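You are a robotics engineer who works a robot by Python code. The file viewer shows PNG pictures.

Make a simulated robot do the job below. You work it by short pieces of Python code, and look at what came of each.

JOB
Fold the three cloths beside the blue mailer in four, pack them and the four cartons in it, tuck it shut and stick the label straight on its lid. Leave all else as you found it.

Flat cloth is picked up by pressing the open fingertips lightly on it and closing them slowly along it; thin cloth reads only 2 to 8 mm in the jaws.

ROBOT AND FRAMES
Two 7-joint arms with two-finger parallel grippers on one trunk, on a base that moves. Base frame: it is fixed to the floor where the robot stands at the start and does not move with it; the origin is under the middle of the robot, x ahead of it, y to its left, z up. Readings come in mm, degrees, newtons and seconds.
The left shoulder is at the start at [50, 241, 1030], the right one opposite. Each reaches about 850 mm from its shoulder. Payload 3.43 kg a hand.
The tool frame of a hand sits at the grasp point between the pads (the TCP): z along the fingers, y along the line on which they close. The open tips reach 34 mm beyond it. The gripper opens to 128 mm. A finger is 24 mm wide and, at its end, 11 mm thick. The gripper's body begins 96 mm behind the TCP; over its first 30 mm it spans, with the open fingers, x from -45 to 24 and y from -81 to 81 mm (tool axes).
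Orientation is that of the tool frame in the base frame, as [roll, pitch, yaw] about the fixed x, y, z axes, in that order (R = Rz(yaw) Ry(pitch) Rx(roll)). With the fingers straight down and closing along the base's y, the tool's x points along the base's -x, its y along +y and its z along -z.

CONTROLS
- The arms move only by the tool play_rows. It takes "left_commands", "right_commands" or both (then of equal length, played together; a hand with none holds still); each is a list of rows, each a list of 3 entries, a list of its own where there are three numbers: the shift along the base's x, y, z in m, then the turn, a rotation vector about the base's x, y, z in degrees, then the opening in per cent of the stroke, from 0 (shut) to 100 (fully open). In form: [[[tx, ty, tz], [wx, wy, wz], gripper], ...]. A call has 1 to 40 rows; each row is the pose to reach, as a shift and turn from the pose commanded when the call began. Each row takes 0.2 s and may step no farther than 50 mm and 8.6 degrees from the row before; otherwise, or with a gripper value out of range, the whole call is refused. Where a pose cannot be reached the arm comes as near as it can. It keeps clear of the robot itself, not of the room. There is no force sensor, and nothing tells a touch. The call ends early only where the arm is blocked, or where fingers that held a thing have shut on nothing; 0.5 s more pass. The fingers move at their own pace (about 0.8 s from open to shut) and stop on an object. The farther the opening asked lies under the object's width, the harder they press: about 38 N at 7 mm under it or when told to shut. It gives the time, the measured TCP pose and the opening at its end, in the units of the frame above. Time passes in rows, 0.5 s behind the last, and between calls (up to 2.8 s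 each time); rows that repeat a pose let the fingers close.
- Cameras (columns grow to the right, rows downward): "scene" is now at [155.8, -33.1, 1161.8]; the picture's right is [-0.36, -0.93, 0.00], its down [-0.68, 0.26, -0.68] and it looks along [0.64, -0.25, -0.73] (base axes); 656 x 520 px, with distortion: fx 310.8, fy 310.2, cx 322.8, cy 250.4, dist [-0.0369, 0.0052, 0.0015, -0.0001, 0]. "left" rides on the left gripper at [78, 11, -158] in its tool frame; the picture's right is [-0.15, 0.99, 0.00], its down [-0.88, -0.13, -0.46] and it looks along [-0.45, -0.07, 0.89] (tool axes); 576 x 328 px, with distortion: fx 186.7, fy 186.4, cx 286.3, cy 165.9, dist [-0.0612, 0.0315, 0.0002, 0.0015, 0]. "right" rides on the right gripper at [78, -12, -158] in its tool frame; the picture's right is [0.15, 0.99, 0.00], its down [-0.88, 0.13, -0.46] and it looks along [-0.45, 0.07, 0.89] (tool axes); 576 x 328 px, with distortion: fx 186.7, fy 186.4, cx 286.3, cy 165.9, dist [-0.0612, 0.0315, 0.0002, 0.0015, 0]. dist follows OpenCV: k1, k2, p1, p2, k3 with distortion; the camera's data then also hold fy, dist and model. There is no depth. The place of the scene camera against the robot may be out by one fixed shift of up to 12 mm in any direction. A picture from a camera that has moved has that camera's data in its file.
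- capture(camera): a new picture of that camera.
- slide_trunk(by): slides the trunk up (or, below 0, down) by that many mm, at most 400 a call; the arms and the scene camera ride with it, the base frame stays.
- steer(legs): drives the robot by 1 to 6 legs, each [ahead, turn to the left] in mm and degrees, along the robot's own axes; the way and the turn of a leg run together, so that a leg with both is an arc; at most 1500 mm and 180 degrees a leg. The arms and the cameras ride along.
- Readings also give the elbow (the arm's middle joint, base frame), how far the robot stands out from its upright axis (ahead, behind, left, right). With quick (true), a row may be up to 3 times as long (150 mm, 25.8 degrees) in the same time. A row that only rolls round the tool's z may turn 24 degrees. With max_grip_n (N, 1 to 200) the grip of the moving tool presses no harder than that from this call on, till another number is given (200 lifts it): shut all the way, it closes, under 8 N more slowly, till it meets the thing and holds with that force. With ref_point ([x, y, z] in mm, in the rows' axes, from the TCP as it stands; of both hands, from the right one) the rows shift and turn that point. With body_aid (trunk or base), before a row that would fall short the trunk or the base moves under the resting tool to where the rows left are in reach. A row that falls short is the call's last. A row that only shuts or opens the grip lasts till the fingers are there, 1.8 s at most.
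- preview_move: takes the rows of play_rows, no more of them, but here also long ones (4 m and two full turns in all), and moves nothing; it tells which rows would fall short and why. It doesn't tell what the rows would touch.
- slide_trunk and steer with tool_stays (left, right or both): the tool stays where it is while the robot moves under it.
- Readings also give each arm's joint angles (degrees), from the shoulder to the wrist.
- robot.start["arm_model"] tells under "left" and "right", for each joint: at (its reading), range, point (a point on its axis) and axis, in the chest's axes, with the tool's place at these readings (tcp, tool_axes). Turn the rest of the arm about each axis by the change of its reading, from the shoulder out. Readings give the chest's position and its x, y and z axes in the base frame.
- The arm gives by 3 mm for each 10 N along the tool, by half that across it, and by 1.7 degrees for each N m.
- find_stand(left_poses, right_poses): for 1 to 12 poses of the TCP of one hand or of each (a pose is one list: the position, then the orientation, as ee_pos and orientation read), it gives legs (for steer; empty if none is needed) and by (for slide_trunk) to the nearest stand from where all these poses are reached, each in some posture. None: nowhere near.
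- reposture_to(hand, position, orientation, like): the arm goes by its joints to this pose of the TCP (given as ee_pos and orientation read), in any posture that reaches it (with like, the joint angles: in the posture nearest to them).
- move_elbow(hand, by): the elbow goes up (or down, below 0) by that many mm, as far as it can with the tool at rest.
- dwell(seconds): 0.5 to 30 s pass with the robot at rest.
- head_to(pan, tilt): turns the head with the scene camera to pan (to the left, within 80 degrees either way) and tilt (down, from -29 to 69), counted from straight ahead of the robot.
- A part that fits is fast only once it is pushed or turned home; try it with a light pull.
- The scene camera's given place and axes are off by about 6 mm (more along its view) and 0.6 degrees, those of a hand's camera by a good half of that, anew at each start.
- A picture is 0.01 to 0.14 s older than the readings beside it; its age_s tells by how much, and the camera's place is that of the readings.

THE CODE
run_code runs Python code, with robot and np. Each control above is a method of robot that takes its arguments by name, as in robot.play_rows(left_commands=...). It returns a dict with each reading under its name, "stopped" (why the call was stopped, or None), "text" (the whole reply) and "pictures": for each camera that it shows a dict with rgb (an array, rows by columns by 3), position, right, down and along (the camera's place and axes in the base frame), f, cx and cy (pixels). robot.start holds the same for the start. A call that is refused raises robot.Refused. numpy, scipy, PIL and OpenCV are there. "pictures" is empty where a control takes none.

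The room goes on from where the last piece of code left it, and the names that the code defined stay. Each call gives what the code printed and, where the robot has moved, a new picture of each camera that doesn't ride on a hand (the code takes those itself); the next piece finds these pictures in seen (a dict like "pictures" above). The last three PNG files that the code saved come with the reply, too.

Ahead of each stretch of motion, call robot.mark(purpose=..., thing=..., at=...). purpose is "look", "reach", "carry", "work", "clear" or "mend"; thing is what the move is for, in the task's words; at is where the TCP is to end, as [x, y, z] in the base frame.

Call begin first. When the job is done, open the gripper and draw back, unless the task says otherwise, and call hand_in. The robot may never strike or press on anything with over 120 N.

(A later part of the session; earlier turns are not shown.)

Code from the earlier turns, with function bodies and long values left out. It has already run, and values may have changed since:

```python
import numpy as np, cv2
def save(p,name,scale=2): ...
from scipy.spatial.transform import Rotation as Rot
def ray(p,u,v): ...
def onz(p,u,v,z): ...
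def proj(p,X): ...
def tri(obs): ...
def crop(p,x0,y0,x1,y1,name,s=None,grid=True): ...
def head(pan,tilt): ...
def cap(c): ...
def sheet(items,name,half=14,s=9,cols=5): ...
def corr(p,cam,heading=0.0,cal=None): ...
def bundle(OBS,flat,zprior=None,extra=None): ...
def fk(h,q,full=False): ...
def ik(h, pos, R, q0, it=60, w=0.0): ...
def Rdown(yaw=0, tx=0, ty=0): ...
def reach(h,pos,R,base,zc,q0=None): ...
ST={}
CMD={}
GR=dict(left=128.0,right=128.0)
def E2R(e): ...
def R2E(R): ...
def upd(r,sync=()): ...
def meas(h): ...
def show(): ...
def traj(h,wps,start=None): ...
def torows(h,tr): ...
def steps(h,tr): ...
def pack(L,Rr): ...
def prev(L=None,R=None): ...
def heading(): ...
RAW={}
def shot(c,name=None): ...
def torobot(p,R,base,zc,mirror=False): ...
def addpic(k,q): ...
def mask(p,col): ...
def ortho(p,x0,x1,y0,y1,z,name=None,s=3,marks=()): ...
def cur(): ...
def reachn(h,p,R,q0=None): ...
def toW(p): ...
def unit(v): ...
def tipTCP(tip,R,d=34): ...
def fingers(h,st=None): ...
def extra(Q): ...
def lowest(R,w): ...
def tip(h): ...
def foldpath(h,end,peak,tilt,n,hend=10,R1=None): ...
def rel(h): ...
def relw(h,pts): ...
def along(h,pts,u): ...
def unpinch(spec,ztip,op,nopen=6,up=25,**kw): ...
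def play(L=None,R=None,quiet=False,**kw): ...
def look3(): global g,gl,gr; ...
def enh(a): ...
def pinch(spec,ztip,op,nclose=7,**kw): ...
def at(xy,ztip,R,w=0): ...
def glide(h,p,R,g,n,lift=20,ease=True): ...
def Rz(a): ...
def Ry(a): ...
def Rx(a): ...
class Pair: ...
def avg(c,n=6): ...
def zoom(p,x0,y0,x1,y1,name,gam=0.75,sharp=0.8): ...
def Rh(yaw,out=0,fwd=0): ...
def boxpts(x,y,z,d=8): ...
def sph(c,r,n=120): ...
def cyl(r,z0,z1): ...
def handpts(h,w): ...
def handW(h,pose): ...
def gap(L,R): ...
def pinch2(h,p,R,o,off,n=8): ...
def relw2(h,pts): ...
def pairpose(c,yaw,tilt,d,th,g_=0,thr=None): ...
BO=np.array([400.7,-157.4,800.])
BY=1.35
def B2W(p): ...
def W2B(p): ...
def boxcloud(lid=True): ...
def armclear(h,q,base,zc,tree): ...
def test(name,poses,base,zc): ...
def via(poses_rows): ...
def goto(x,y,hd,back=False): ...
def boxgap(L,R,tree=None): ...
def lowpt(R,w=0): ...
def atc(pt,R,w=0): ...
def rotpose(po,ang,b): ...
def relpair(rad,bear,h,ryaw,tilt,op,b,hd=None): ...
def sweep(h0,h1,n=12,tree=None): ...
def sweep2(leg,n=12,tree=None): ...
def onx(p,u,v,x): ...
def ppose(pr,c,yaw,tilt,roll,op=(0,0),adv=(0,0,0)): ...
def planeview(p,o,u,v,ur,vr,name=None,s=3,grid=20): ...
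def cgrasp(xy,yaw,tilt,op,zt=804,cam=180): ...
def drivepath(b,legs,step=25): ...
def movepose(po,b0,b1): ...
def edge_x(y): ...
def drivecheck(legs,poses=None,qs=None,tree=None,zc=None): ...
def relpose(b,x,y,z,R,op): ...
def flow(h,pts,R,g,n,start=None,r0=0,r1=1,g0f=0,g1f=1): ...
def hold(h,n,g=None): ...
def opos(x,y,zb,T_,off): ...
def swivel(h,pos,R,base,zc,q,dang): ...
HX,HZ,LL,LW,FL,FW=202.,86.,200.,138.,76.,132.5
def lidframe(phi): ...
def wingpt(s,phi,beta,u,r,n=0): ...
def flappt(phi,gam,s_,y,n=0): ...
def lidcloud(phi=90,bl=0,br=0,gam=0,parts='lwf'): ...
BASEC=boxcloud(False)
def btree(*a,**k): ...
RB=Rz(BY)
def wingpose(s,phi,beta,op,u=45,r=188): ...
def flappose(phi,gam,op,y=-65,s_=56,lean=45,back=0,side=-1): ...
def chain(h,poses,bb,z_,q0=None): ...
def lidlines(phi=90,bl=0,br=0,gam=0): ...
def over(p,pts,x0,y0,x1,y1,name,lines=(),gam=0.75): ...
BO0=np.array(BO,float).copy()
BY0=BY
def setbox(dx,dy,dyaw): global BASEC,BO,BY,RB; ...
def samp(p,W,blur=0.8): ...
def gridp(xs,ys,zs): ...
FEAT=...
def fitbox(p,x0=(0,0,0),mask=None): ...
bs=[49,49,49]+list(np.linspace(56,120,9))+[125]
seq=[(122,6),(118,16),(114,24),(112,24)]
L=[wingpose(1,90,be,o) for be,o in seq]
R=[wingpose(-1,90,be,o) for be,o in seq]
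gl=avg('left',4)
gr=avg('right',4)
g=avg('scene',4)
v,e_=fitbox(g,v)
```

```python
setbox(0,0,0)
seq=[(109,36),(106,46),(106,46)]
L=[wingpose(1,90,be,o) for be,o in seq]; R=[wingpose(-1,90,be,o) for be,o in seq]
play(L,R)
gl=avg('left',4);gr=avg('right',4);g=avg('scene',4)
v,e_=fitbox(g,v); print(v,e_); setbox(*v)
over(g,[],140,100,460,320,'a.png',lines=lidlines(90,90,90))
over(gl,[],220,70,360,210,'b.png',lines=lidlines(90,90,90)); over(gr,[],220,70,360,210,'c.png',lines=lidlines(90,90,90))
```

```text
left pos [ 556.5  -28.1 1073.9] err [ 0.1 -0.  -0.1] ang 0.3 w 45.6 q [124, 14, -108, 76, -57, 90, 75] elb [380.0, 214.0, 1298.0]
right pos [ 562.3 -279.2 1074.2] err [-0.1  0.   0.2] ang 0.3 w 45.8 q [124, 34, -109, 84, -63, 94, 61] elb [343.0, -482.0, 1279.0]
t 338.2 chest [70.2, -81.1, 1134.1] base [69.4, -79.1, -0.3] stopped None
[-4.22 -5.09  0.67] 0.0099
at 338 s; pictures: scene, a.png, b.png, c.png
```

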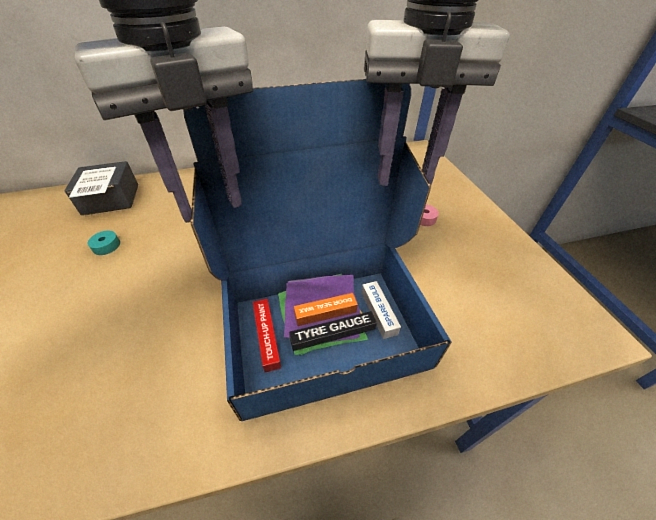

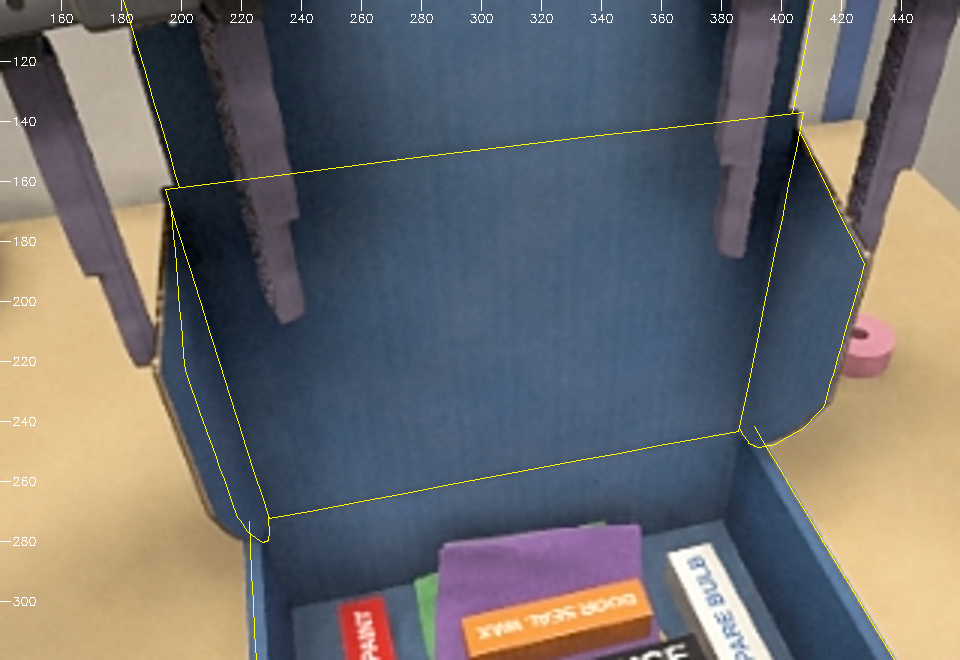

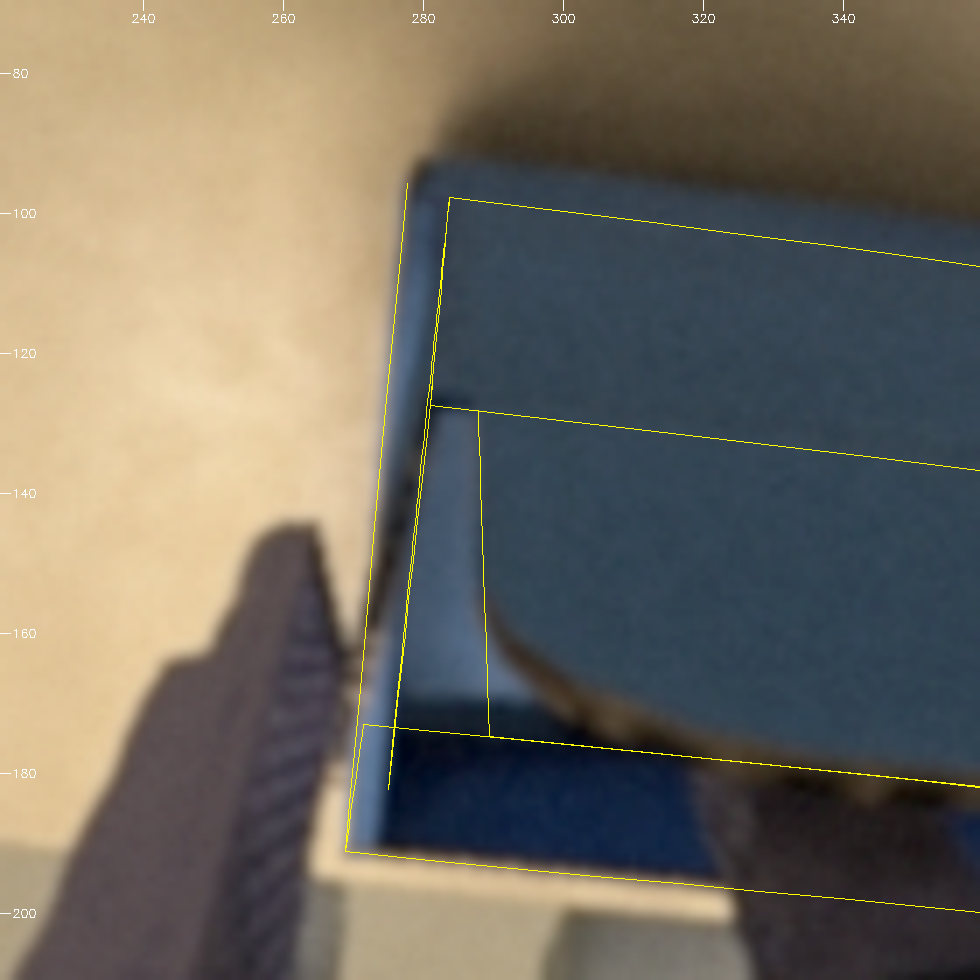

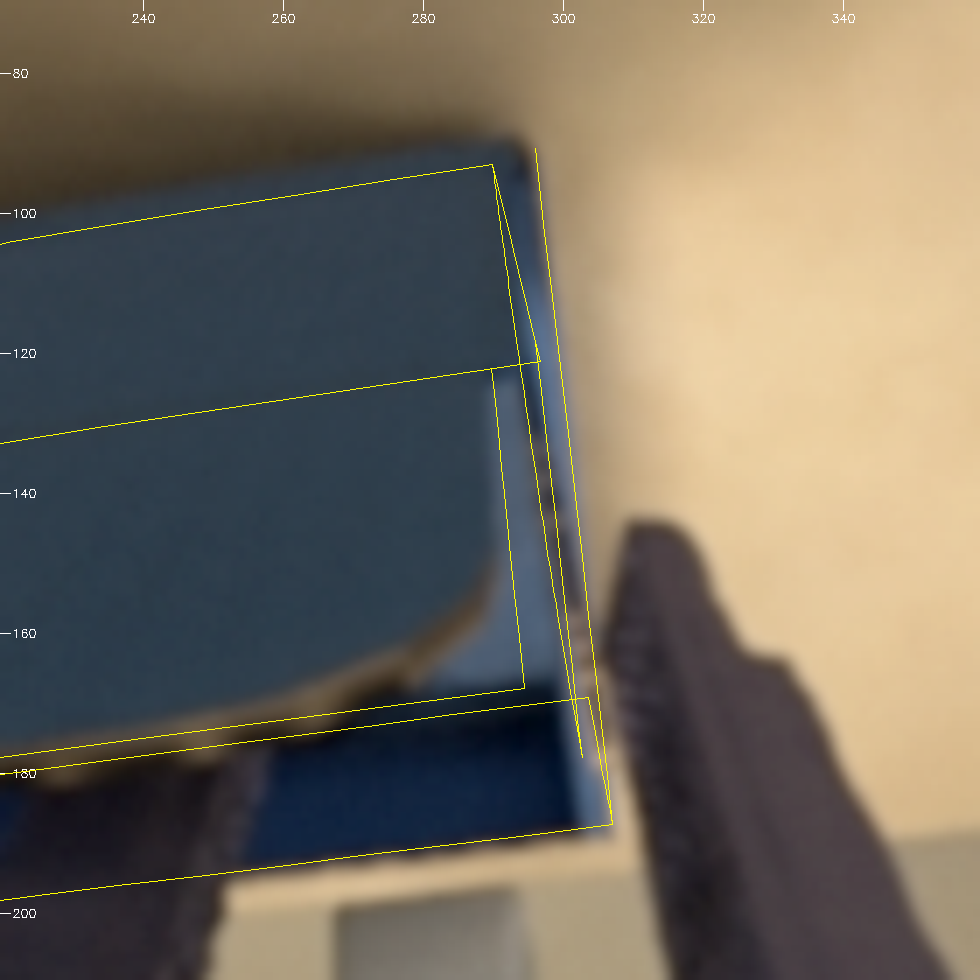

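```python
setbox(0,0,0)
seq=[(102,62),(98,78),(95,84),(95,84)]
L=[wingpose(1,90,be,o) for be,o in seq]; R=[wingpose(-1,90,be,o) for be,o in seq]
robot.mark(purpose='work',thing='lid wings of the mailer',at=L[-1][0].round().tolist())
play(L,R)
gl=avg('left',4);gr=avg('right',4);g=avg('scene',4)
v,e_=fitbox(g,v); print(v,e_); setbox(*v)
over(g,[],140,100,460,320,'a.png',lines=lidlines(90,70,70))
over(gl,[],200,70,360,210,'b.png',lines=lidlines(90,70,70)); over(gr,[],220,70,380,210,'c.png',lines=lidlines(90,70,70))
```

```text
left pos [ 553.9  -19.2 1074.5] err [-0.8  0.5  0.5] ang 0.4 w 83.6 q [123, 16, -106, 78, -58, 91, 64] elb [380.0, 225.9, 1293.0]
right pos [ 560.3 -287.7 1074. ] err [-0.7  0.   0. ] ang 0.3 w 83.8 q [125, 36, -110, 85, -63, 94, 49] elb [338.0, -489.0, 1278.0]
t 339.2 chest [70.0, -81.0, 1134.0] base [69.4, -79.1, -0.3] stopped None
[-4.2  -5.12  0.68] 0.0098
at 339 s; pictures: scene, a.png, b.png, c.png
```

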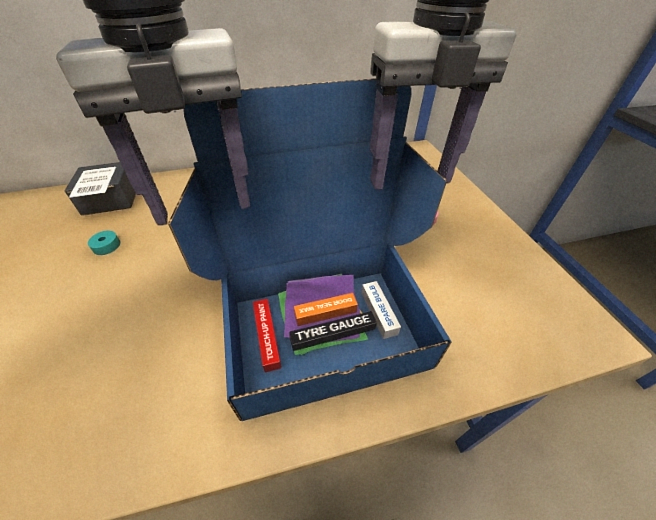

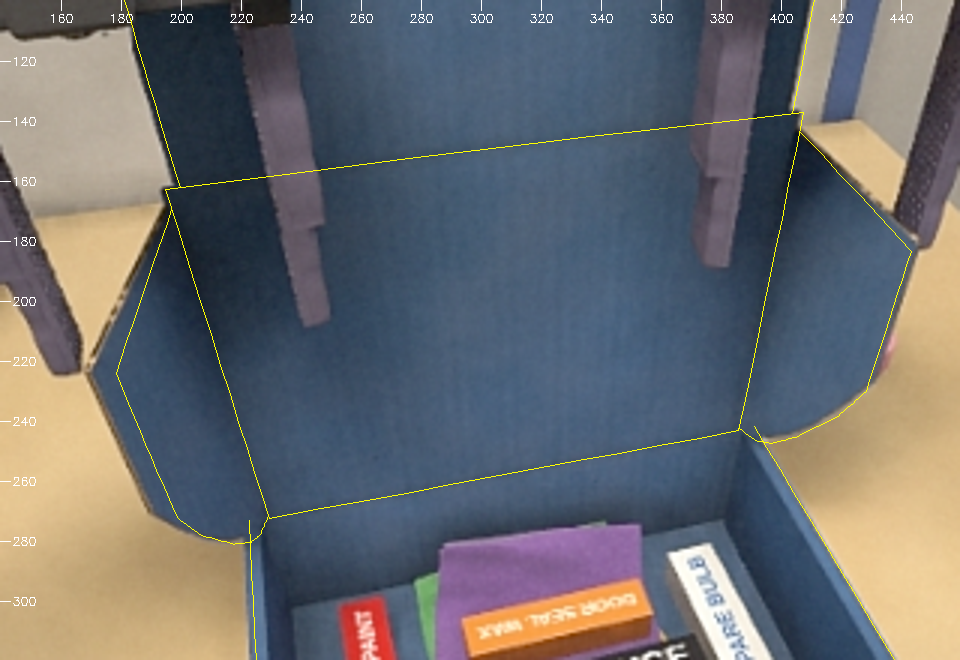

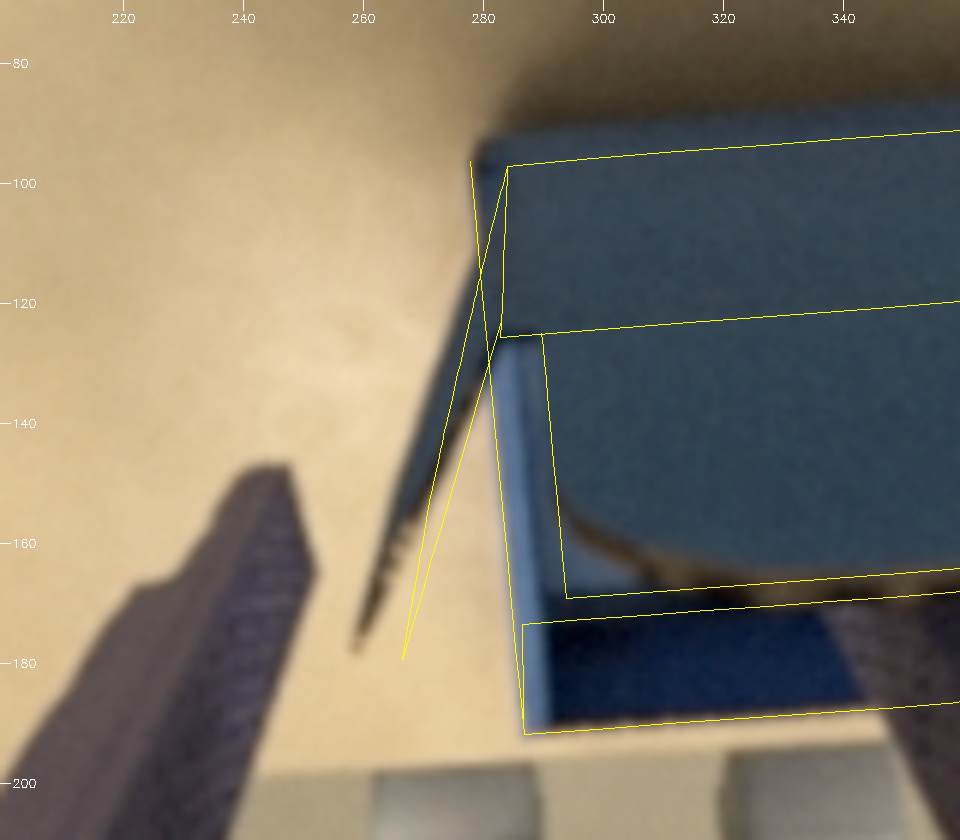

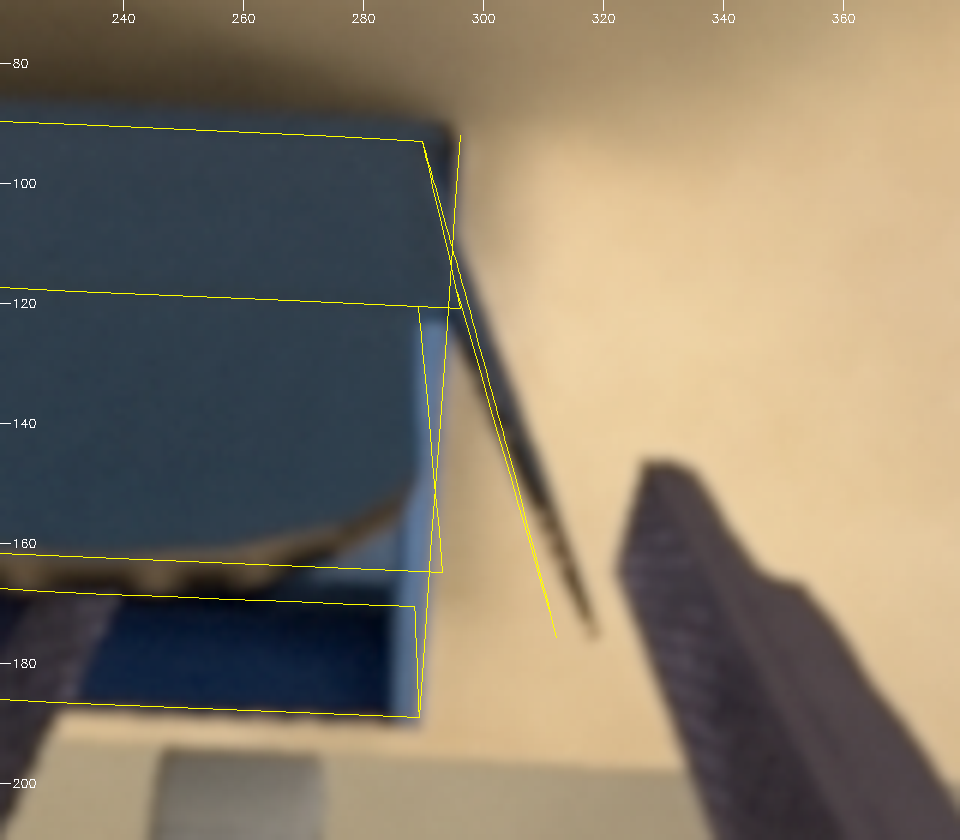

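```python
def sidepose(s,phi,psi,beta=None,w=38,r=163,lean=20,yB=None,gapA=0):
    er,en=lidframe(phi); ey=np.array([0,s,0.]); P=np.radians(psi); Ln=np.radians(lean)
    a0=-ey*np.cos(P)+en*np.sin(P); c=en*np.cos(P)+ey*np.sin(P); a=a0*np.cos(Ln)-er*np.sin(Ln); x=er*np.cos(Ln)+a0*np.sin(Ln)
    nB=-1.5-gapA+w*np.cos(P)
    if yB is None: yB=-nB*np.tan(np.radians(beta-90))+1
    B_=np.array([HX,s*LW,HZ])+r*er+nB*en+yB*ey
    tipc=B_-w/2*c-12*x
    return (B2W((tipc-34*a)[None])[0],RB@np.column_stack([x,np.cross(a,x),a]),w)
b,zc=cur()
def sched(s):
    out=[sidepose(s,90,8,yB=y,gapA=ga) for y,ga in((30,5),(18,4),(6,2),(-4,1),(-9.5,0))]
    for f in np.linspace(86,30,13):
        u=(90-f)/60
        out.append(sidepose(s,f,8+22*u,beta=np.interp(f,[30,45,60,90],[92,100,106,106])))
    return out
pre={h:sidepose(s,90,8,yB=48,gapA=6) for h,s in(('left',1),('right',-1))}
T={}
for h,s in(('left',1),('right',-1)):
    p0=CMD[h][0]
    print(h,np.degrees(Rot.from_matrix(pre[h][1]@CMD[h][1].T).magnitude()))
    T[h]=flow(h,[p0+[0,s*4,48],p0+[8,s*70,62],pre[h][0]+[0,s*22,45],pre[h][0]],pre[h][1],38,19,r0=0.12,r1=0.98,g0f=0.15,g1f=0.6)+sched(s)
BOXT=btree(90,64,64,0)
print(boxgap(T['left'][:19],T['right'][:19])); prev(T['left'],T['right'])
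for h in T:
    c=chain(h,T[h],b,zc,ST[h+'_joint angles'])
    for k in range(0,len(c),3): print(h,k,c[k])
```

```text
left 118.17487818350132
right 119.18841433104761
[[13, 15, 21, 25, 26, 30, 31, 30, 37, 45, 52, 54, 54, 52, 48, 43, 37, 32, 27], [5, 10, 17, 22, 23, 27, 35, 35, 41, 47, 53, 52, 53, 53, 48, 43, 37, 31, 27]]
rows 37 {'left': (np.float64(18.0), np.float64(7.2)), 'right': (np.float64(18.4), np.float64(7.3))}
every row is in reach
left 0 ([121, 16, -103, 76, -60, 94, 65], np.float64(0.0), np.float64(0.0))
left 3 ([123, 22, -98, 81, -62, 91, 57], np.float64(0.0), np.float64(0.0))
left 6 ([118, 36, -89, 93, -67, 83, 42], np.float64(0.0), np.float64(0.0))
left 9 ([109, 51, -80, 98, -65, 77, 16], np.float64(0.0), np.float64(0.0))
left 12 ([94, 58, -73, 94, -56, 71, -18], np.float64(0.0), np.float64(0.0))
left 15 ([81, 57, -68, 87, -44, 70, -50], np.float64(0.0), np.float64(0.0))
left 18 ([75, 51, -67, 77, -35, 76, -75], np.float64(0.0), np.float64(0.0))
left 21 ([76, 48, -68, 81, -37, 71, -72], np.float64(0.0), np.float64(0.0))
left 24 ([74, 48, -67, 85, -39, 68, -73], np.float64(0.0), np.float64(0.0))
left 27 ([71, 52, -63, 96, -44, 65, -82], np.float64(0.0), np.float64(0.0))
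left 30 ([66, 56, -60, 106, -52, 61, -89], np.float64(0.0), np.float64(0.0))
left 33 ([61, 60, -57, 116, -61, 57, -96], np.float64(0.0), np.float64(0.0))
left 36 ([55, 63, -56, 126, -73, 52, -100], np.float64(0.0), np.float64(0.0))
right 0 ([123, 36, -105, 84, -65, 98, 50], np.float64(0.0), np.float64(0.0))
right 3 ([124, 41, -100, 86, -64, 96, 40], np.float64(0.0), np.float64(0.0))
right 6 ([118, 53, -90, 90, -64, 91, 19], np.float64(0.0), np.float64(0.0))
right 9 ([110, 62, -83, 84, -57, 88, -10], np.float64(0.0), np.float64(0.0))
right 12 ([100, 62, -81, 70, -45, 89, -44], np.float64(0.0), np.float64(0.0))
right 15 ([92, 57, -82, 56, -33, 95, -73], np.float64(0.0), np.float64(0.0))
right 18 ([87, 47, -84, 41, -25, 106, -95], np.float64(0.0), np.float64(0.0))
right 21 ([85, 50, -81, 54, -25, 97, -90], np.float64(0.0), np.float64(0.0))
right 24 ([83, 53, -78, 62, -27, 93, -91], np.float64(0.0), np.float64(0.0))
right 27 ([79, 60, -73, 75, -31, 88, -102], np.float64(0.0), np.float64(0.0))
right 30 ([71, 66, -65, 87, -36, 84, -113], np.float64(0.0), np.float64(0.0))
right 33 ([59, 73, -55, 98, -42, 78, -124], np.float64(0.0), np.float64(0.0))
right 36 ([38, 78, -37, 109, -49, 71, -136], np.float64(0.0), np.float64(0.0))
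at 339 s; pictures: scene
```

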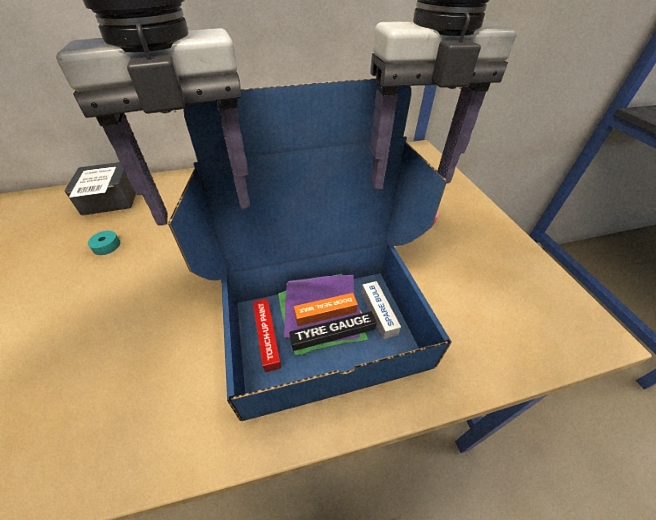

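```python
FLIP=np.diag([-1.,-1,1])
def flip(po): return (po[0],po[1]@FLIP,po[2])
pre['right']=flip(sidepose(-1,90,8,yB=48,gapA=6))
T={}
for h,s in(('left',1),('right',-1)):
    p0=CMD[h][0]
    print(h,np.degrees(Rot.from_matrix(pre[h][1]@CMD[h][1].T).magnitude()))
    T[h]=flow(h,[p0+[0,s*4,48],p0+[8,s*70,62],pre[h][0]+[0,s*22,45],pre[h][0]],pre[h][1],38,17,r0=0.12,r1=1.0,g0f=0.15,g1f=0.6)
SL=sched(1); SR=[flip(p) for p in sched(-1)]
print(boxgap(T['left'],T['right'])); r=prev(T['left']+SL,T['right']+SR)
c=chain('right',T['right']+SR,b,zc,ST['right_joint angles'])
for k in range(0,len(c),3): print(k,c[k])
assert r['text'].startswith('every')
robot.mark(purpose='reach',thing='lid and wings of the mailer',at=pre['left'][0].round().tolist())
play(T['left'],T['right'])
gl=avg('left',3);gr=avg('right',3);g=avg('scene',4)
v,e_=fitbox(g,v); print(v,e_); setbox(*v)
over(gl,[],130,20,450,260,'b.png',lines=lidlines(90,64,64)); over(gr,[],130,20,450,260,'c.png',lines=lidlines(90,64,64))
```

```text
left 118.17487818350132
right 99.80507139153896
[[13, 17, 22, 26, 28, 31, 30, 36, 45, 53, 54, 54, 50, 44, 38, 32, 27], [5, 12, 18, 12, 8, 4, 10, 28, 40, 48, 53, 57, 57, 52, 43, 35, 27]]
rows 35 {'left': (np.float64(19.7), np.float64(7.9)), 'right': (np.float64(20.1), np.float64(6.7))}
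right hand would fall short: row 11, 12, 13, 14 (row 11: joint 3, 6 at its end (1 is at the shoulder); short by 19.0 mm and 6.0 degrees; another posture of the arm reaches the last pose; with body_aid the robot looks for a place from which the rows are in reach)
0 ([123, 36, -105, 84, -64, 98, 50], np.float64(0.0), np.float64(0.0))
3 ([124, 34, -106, 71, -54, 103, 51], np.float64(0.0), np.float64(0.0))
6 ([121, 36, -107, 57, -45, 111, 54], np.float64(0.0), np.float64(0.0))
9 ([116, 34, -116, 35, -31, 114, 52], np.float64(18.5), np.float64(4.5))
12 ([101, 27, -105, 6, -31, 114, 56], np.float64(59.3), np.float64(15.8))
15 ([93, 43, -92, 34, -24, 112, 79], np.float64(0.0), np.float64(0.0))
18 ([88, 49, -86, 50, -23, 99, 87], np.float64(0.0), np.float64(0.0))
21 ([87, 50, -84, 57, -24, 94, 90], np.float64(0.0), np.float64(0.0))
24 ([84, 58, -81, 71, -27, 89, 80], np.float64(0.0), np.float64(0.0))
27 ([80, 65, -77, 84, -31, 84, 68], np.float64(0.0), np.float64(0.0))
30 ([75, 72, -72, 95, -36, 78, 57], np.float64(0.0), np.float64(0.0))
33 ([67, 79, -67, 105, -41, 70, 44], np.float64(0.0), np.float64(0.0))
Traceback (most recent call last):
  File "code150", line 13, in <module>
    assert r['text'].startswith('every')
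           ~~~~~~~~~~~~~~~~~~~~^^^^^^^^^
AssertionError
at 339 s; pictures: scene
```

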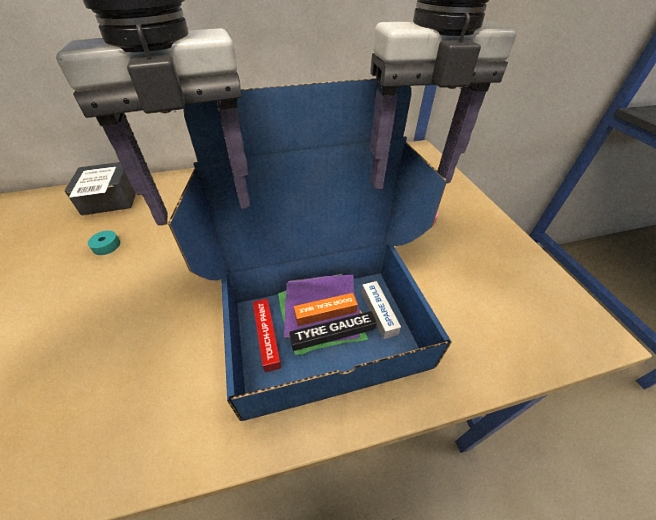

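```python
def swingtwist(R0,R1,u,ut=None,wrap=0):
    ut=u if ut is None else ut; a,b_=R0[:,2],R1[:,2]; ax=np.cross(a,b_); an=np.arctan2(np.linalg.norm(ax),a@b_); ax=ax/(np.linalg.norm(ax)+1e-12)
    S=Rot.from_rotvec(ax*an).as_matrix(); M=(S@R0).T@R1; tw=np.degrees(np.arctan2(M[1,0],M[0,0]))+360*wrap
    return Rot.from_rotvec(ax*an*u).as_matrix()@R0@Rz(tw*ut)
def flow2(h,pts,R,g,n,start=None,r0=0,r1=1,wrap=0,**k):
    R0=(start or CMD[h])[1]; tr=flow(h,pts,R,g,n,start=start,r0=r0,r1=r1,**k)
    return [(p,swingtwist(R0,R,float(np.clip(((i+1)/n-r0)/(r1-r0),0,1)),wrap=wrap),g_) for i,(p,_,g_) in enumerate(tr)]
T={}
for h,s in(('left',1),('right',-1)):
    p0=CMD[h][0]
    T[h]=flow2(h,[p0+[0,s*2,48],p0+[4,s*70,62],pre[h][0]+[-6,s*18,45],pre[h][0]],pre[h][1],38,17,r0=0.12,r1=1.0,g0f=0.15,g1f=0.6)
print(boxgap(T['left'],T['right'])); r=prev(T['left']+SL,T['right']+SR)
assert r['text'].startswith('every')
robot.mark(purpose='reach',thing='lid and wings of the mailer',at=pre['left'][0].round().tolist())
play(T['left'],T['right'])
gl=avg('left',3);gr=avg('right',3);g=avg('scene',4)
v,e_=fitbox(g,v); print(v,e_); setbox(*v)
over(gl,[],130,20,450,260,'b.png',lines=lidlines(90,64,64)); over(gr,[],130,20,450,260,'c.png',lines=lidlines(90,64,64))
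```

```text
[[13, 16, 21, 23, 22, 28, 39, 46, 55, 60, 57, 53, 49, 43, 37, 31, 27], [5, 12, 19, 15, 11, 9, 10, 25, 38, 45, 52, 55, 51, 45, 39, 33, 27]]
rows 35 {'left': (np.float64(20.2), np.float64(8.3)), 'right': (np.float64(20.2), np.float64(6.9))}
every row is in reach
left pos [ 584.4   63.7 1049.5] err [0.1 0.4 0.1] ang 0.3 w 37.6 q [76, 51, -69, 77, -34, 76, -76] elb [328.0, 388.0, 1091.0]
right pos [ 599.9 -374.2 1049.6] err [0.1 0.3 0.2] ang 0.3 w 37.8 q [94, 47, -102, 40, -13, 105, 80] elb [345.0, -536.0, 1146.0]
t 343.1 chest [70.0, -81.0, 1134.1] base [69.4, -79.1, -0.3] stopped None
[-4.27 -5.11  0.67] 0.0093
at 343 s; pictures: scene, b.png, c.png
```

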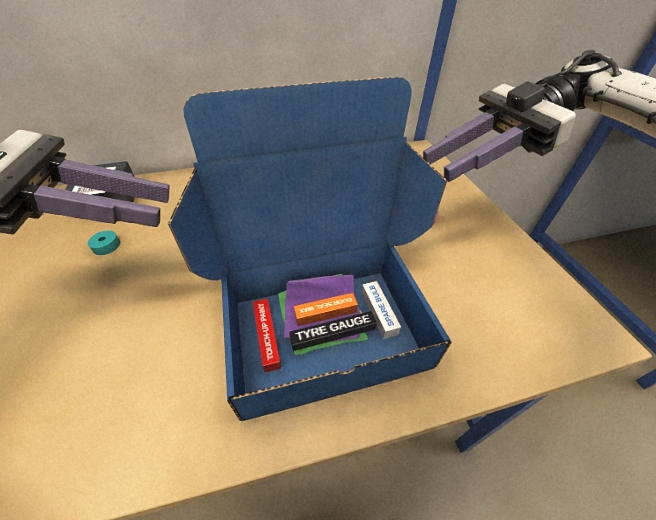

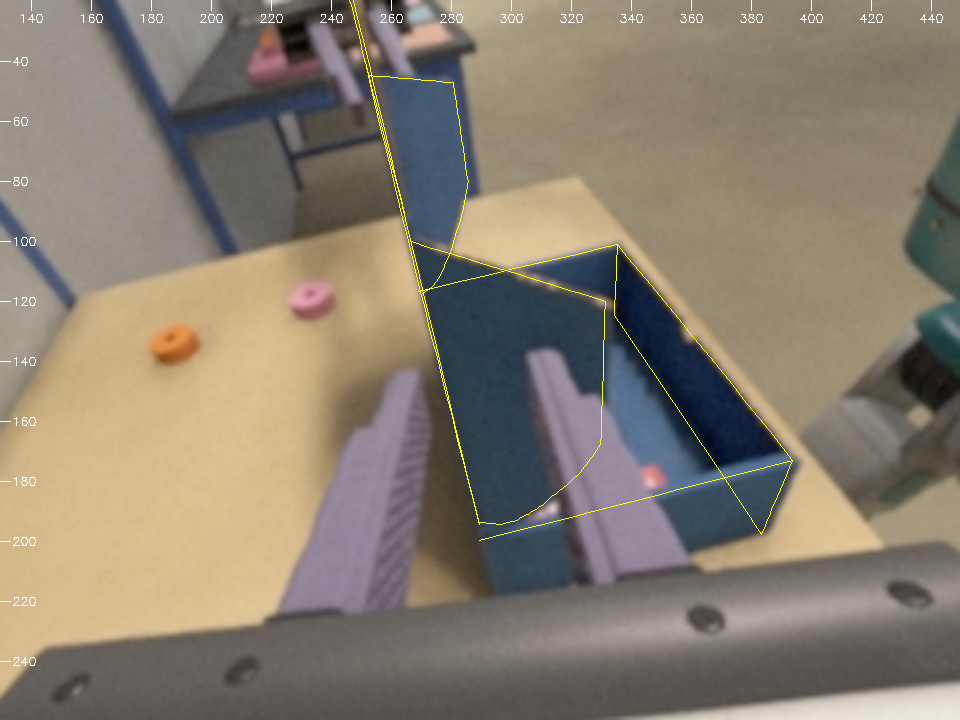

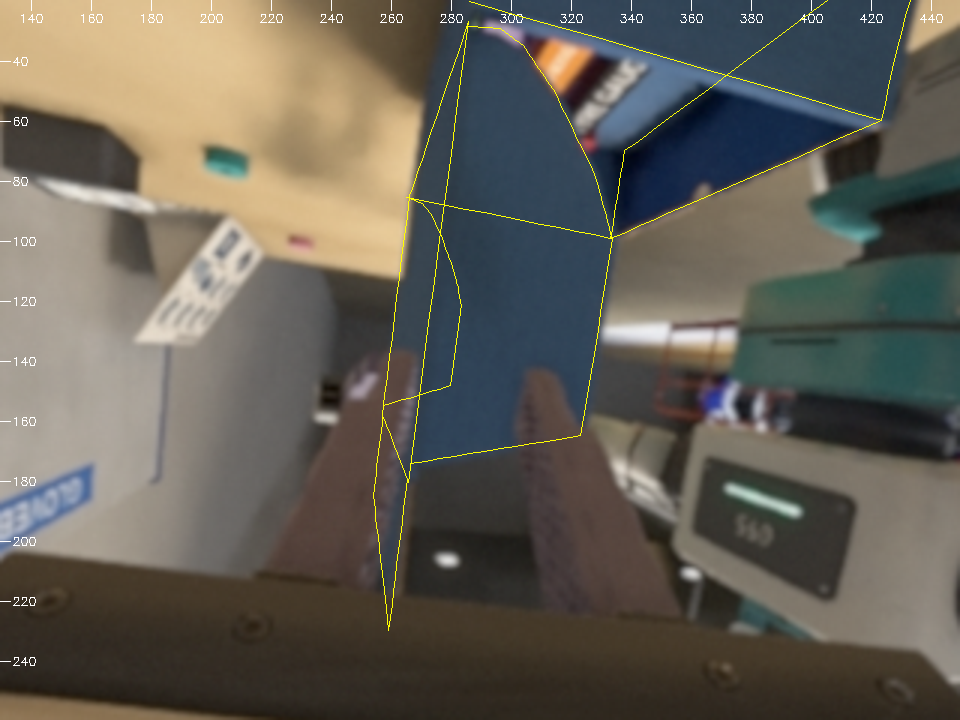

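```python
SL=sched(1); SR=[flip(p) for p in sched(-1)]
robot.mark(purpose='work',thing='lid and wings of the mailer',at=SL[-1][0].round().tolist())
play(SL[:10],SR[:10])
gl=avg('left',3);gr=avg('right',3);g=avg('scene',4)
v,e_=fitbox(g,v); print(v,e_); setbox(*v)
ph=np.linspace(86,30,13)[4]; print(ph)
ll=lidlines(ph,106,106)
over(g,[],140,60,480,420,'a.png',lines=ll)
over(gl,[],130,20,450,260,'b.png',lines=ll); over(gr,[],130,0,450,240,'c.png',lines=ll)
```

```text
left pos [ 523.9    1.6 1034.6] err [0.2 1.3 0.4] ang 0.2 w 37.8 q [74, 55, -68, 99, -43, 62, -87] elb [311.0, 401.0, 1086.0]
right pos [ 535.1 -316.8 1034.1] err [ 0.2 -0.8 -0.1] ang 0.1 w 38.0 q [98, 63, -101, 80, -20, 82, 65] elb [275.1, -591.0, 1151.0]
t 345.6 chest [70.3, -81.0, 1133.7] base [69.4, -79.1, -0.3] stopped None
[ 3.59 -5.91  0.71] 0.164
67.33333333333333
at 346 s; pictures: scene, a.png, b.png, c.png
```

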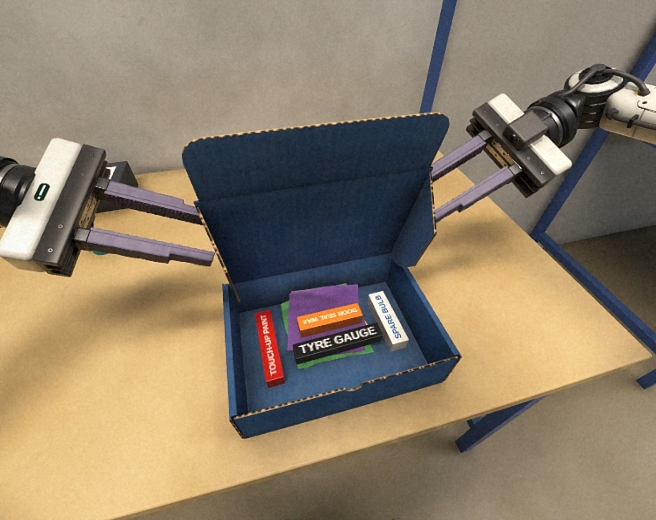

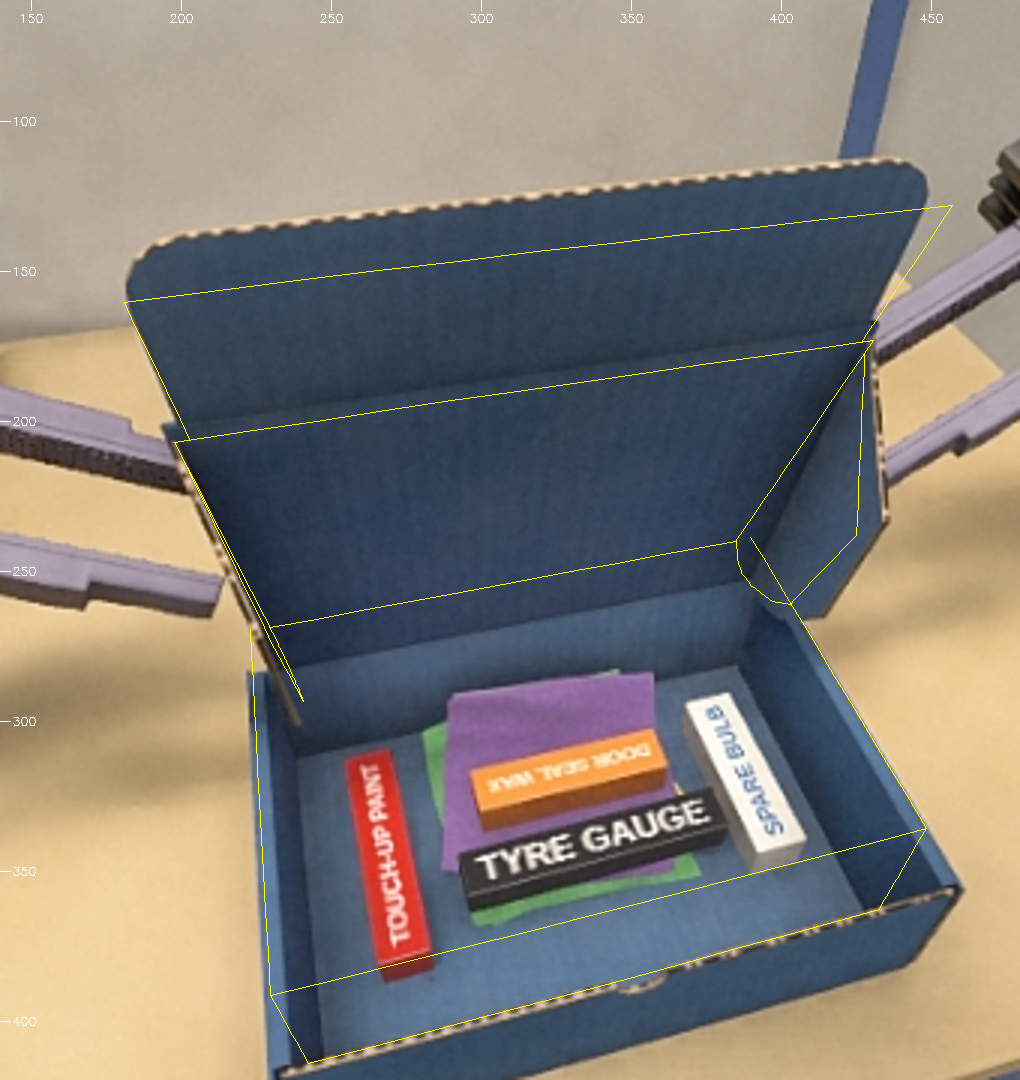

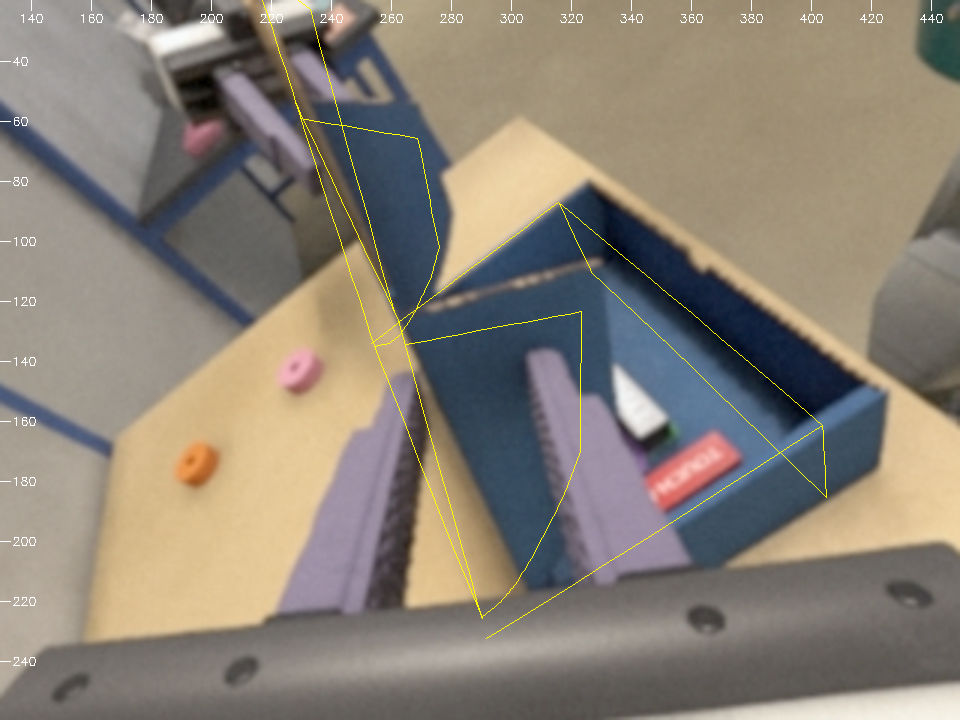

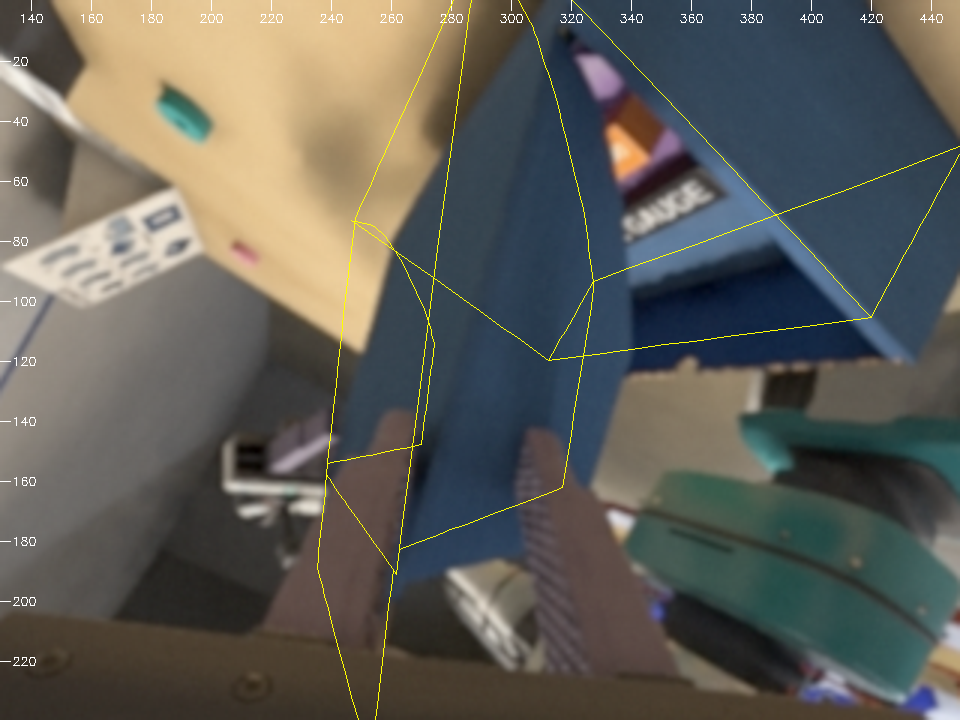

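```python
v,e_=fitbox(g,(-33,-6,0.7)); print(v,e_); setbox(*v)
def cornerB(h):
    p,R=CMD[h]; w=GR[h]; pts=np.array([p+R@[x,y,34] for x in(-12,12) for y in(-w/2,w/2)]); return W2B(pts)
def inlid(pb,phi):
    er,en=lidframe(phi); d=pb-[HX,0,HZ]; return np.c_[d@er,d@en,np.abs(d[:,1])-LW].round(1)
for ph in (75,77,79): print(ph,inlid(cornerB('left'),ph).tolist(),inlid(cornerB('right'),ph).tolist())
ll=lidlines(77,103,103)
over(g,[],140,60,480,450,'a.png',lines=ll)
over(gl,[],130,20,450,260,'b.png',lines=ll); over(gr,[],130,0,450,240,'c.png',lines=ll)
```

```text
[-27.19  -7.15   0.72] 0.0115
75 [[133.7, -7.3, -10.7], [128.9, 28.8, -0.0], [155.8, -2.0, -18.6], [150.9, 34.1, -7.9]] [[155.8, -1.8, -20.8], [151.0, 34.3, -10.1], [133.8, -7.1, -12.9], [128.9, 29.0, -2.3]]
77 [[133.9, -2.7, -10.7], [127.8, 33.3, -0.0], [155.7, 3.4, -18.6], [149.6, 39.3, -7.9]] [[155.8, 3.6, -20.8], [149.7, 39.6, -10.1], [133.9, -2.5, -12.9], [127.8, 33.5, -2.3]]
79 [[133.9, 2.0, -10.7], [126.5, 37.7, -0.0], [155.5, 8.8, -18.6], [148.2, 44.5, -7.9]] [[155.6, 9.0, -20.8], [148.2, 44.8, -10.1], [134.0, 2.2, -12.9], [126.6, 38.0, -2.3]]
at 346 s; pictures: a.png, b.png, c.png
```

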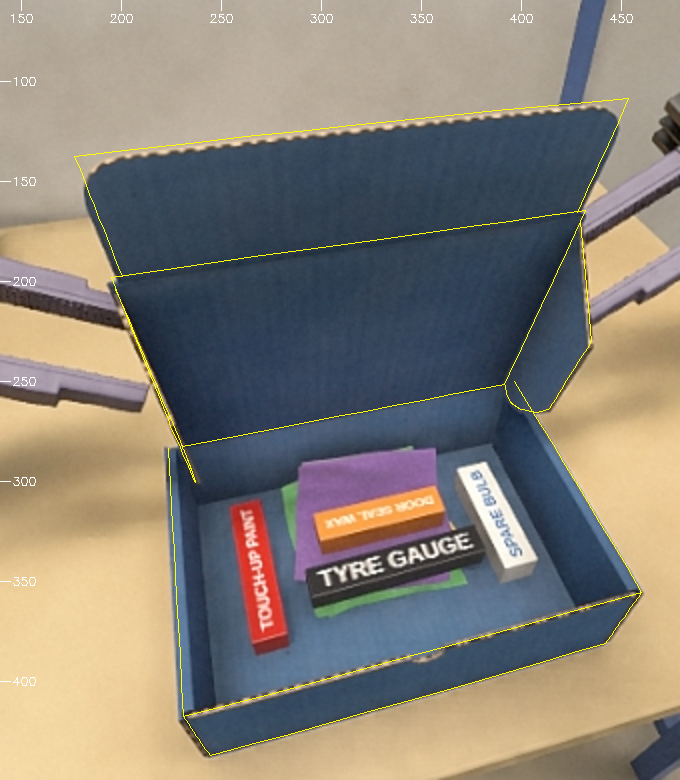

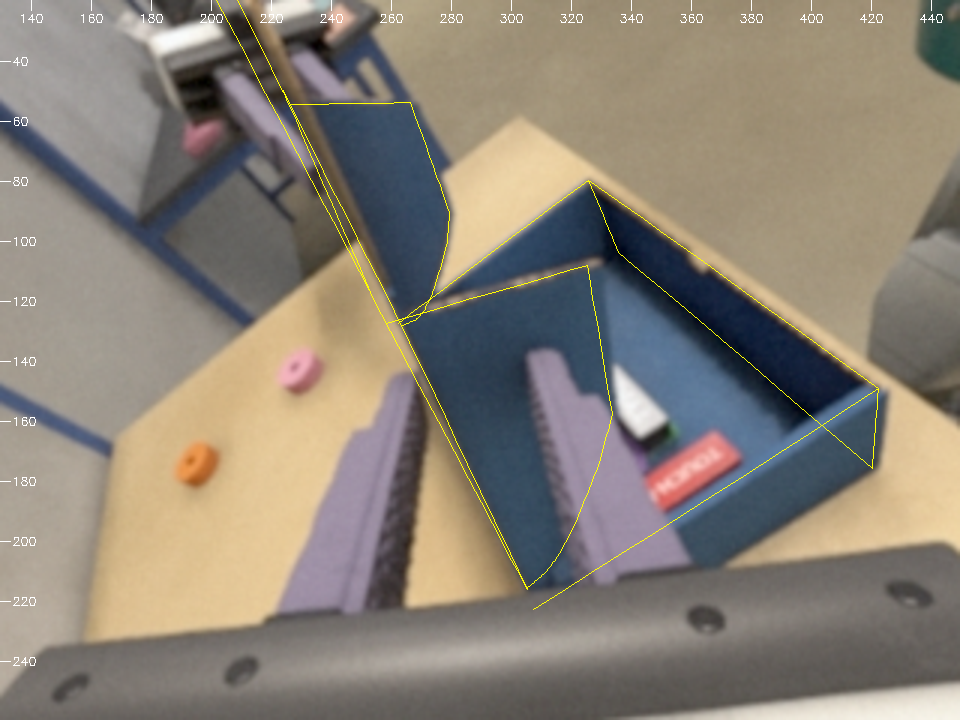

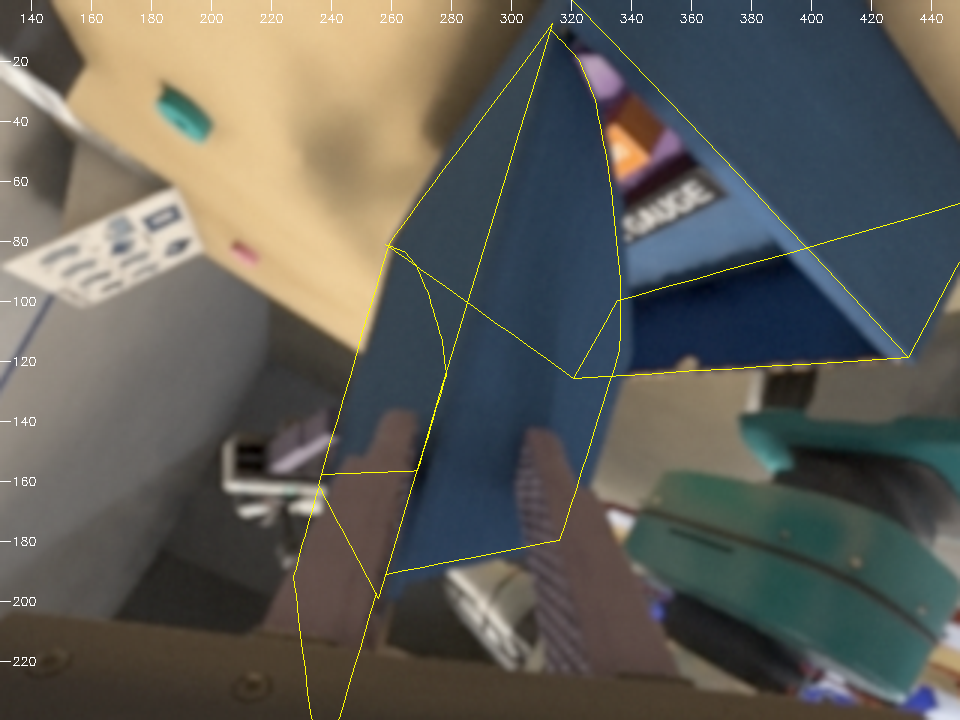

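```python
seq=[(72,16.5,105,150),(68,17.5,105,148.5),(63,19,105,147),(58,20.5,104,146),(53,22,103,145)]
L=[sidepose(1,f,ps_,beta=be,r=r_) for f,ps_,be,r_ in seq]; R=[flip(sidepose(-1,f,ps_,beta=be,r=r_)) for f,ps_,be,r_ in seq]
print(np.round(L[0][0]-CMD['left'][0],1),np.round(R[0][0]-CMD['right'][0],1))
robot.mark(purpose='work',thing='lid and wings of the mailer',at=L[-1][0].round().tolist())
play(L,R)
gl=avg('left',3);gr=avg('right',3);g=avg('scene',4)
def fitbox2(g,v):
    c=[fitbox(g,np.array(v)+[dx,0,0]) for dx in (0,-12,-24,12)]; return min(c,key=lambda t:t[1])
v,e_=fitbox2(g,v); print(v,e_); setbox(*v)
for ph in (53,56,59): print(ph,inlid(cornerB('left'),ph).tolist(),inlid(cornerB('right'),ph).tolist())
ll=lidlines(53,103,103)
over(g,[],140,100,520,480,'a.png',lines=ll)
over(gl,[],130,20,450,260,'b.png',lines=ll); over(gr,[],130,0,450,240,'c.png',lines=ll)
```

```text
[-6.7 -0.8 -7.2] [-6.3 -1.9 -7.2]
left pos [ 480.1   -2.5 1000.9] err [-0.1  0.6  0.4] ang 0.3 w 38.0 q [70, 61, -70, 113, -50, 54, -96] elb [283.0, 420.0, 1085.0]
right pos [ 491.9 -318.1 1000.1] err [ 0.3 -0.2 -0.4] ang 0.2 w 37.8 q [95, 72, -100, 94, -27, 75, 53] elb [231.0, -612.0, 1141.0]
t 347.1 chest [70.3, -81.1, 1134.4] base [69.4, -79.1, -0.3] stopped None
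[-31.12  -8.45   0.7 ] 0.0722
53 [[120.1, -7.7, -12.2], [120.1, 27.5, 2.0], [142.6, -4.6, -19.8], [142.6, 30.6, -5.6]] [[142.6, -4.7, -22.2], [142.6, 30.5, -8.0], [120.0, -7.8, -14.6], [120.0, 27.4, -0.4]]
56 [[120.3, -1.4, -12.2], [118.5, 33.8, 2.0], [142.7, 2.8, -19.8], [140.8, 38.0, -5.6]] [[142.6, 2.8, -22.2], [140.8, 37.9, -8.0], [120.3, -1.5, -14.6], [118.4, 33.7, -0.4]]
59 [[120.2, 4.9, -12.2], [116.6, 39.9, 2.0], [142.3, 10.3, -19.8], [138.7, 45.3, -5.6]] [[142.3, 10.2, -22.2], [138.6, 45.3, -8.0], [120.2, 4.8, -14.6], [116.5, 39.8, -0.4]]
at 347 s; pictures: scene, a.png, b.png, c.png
```

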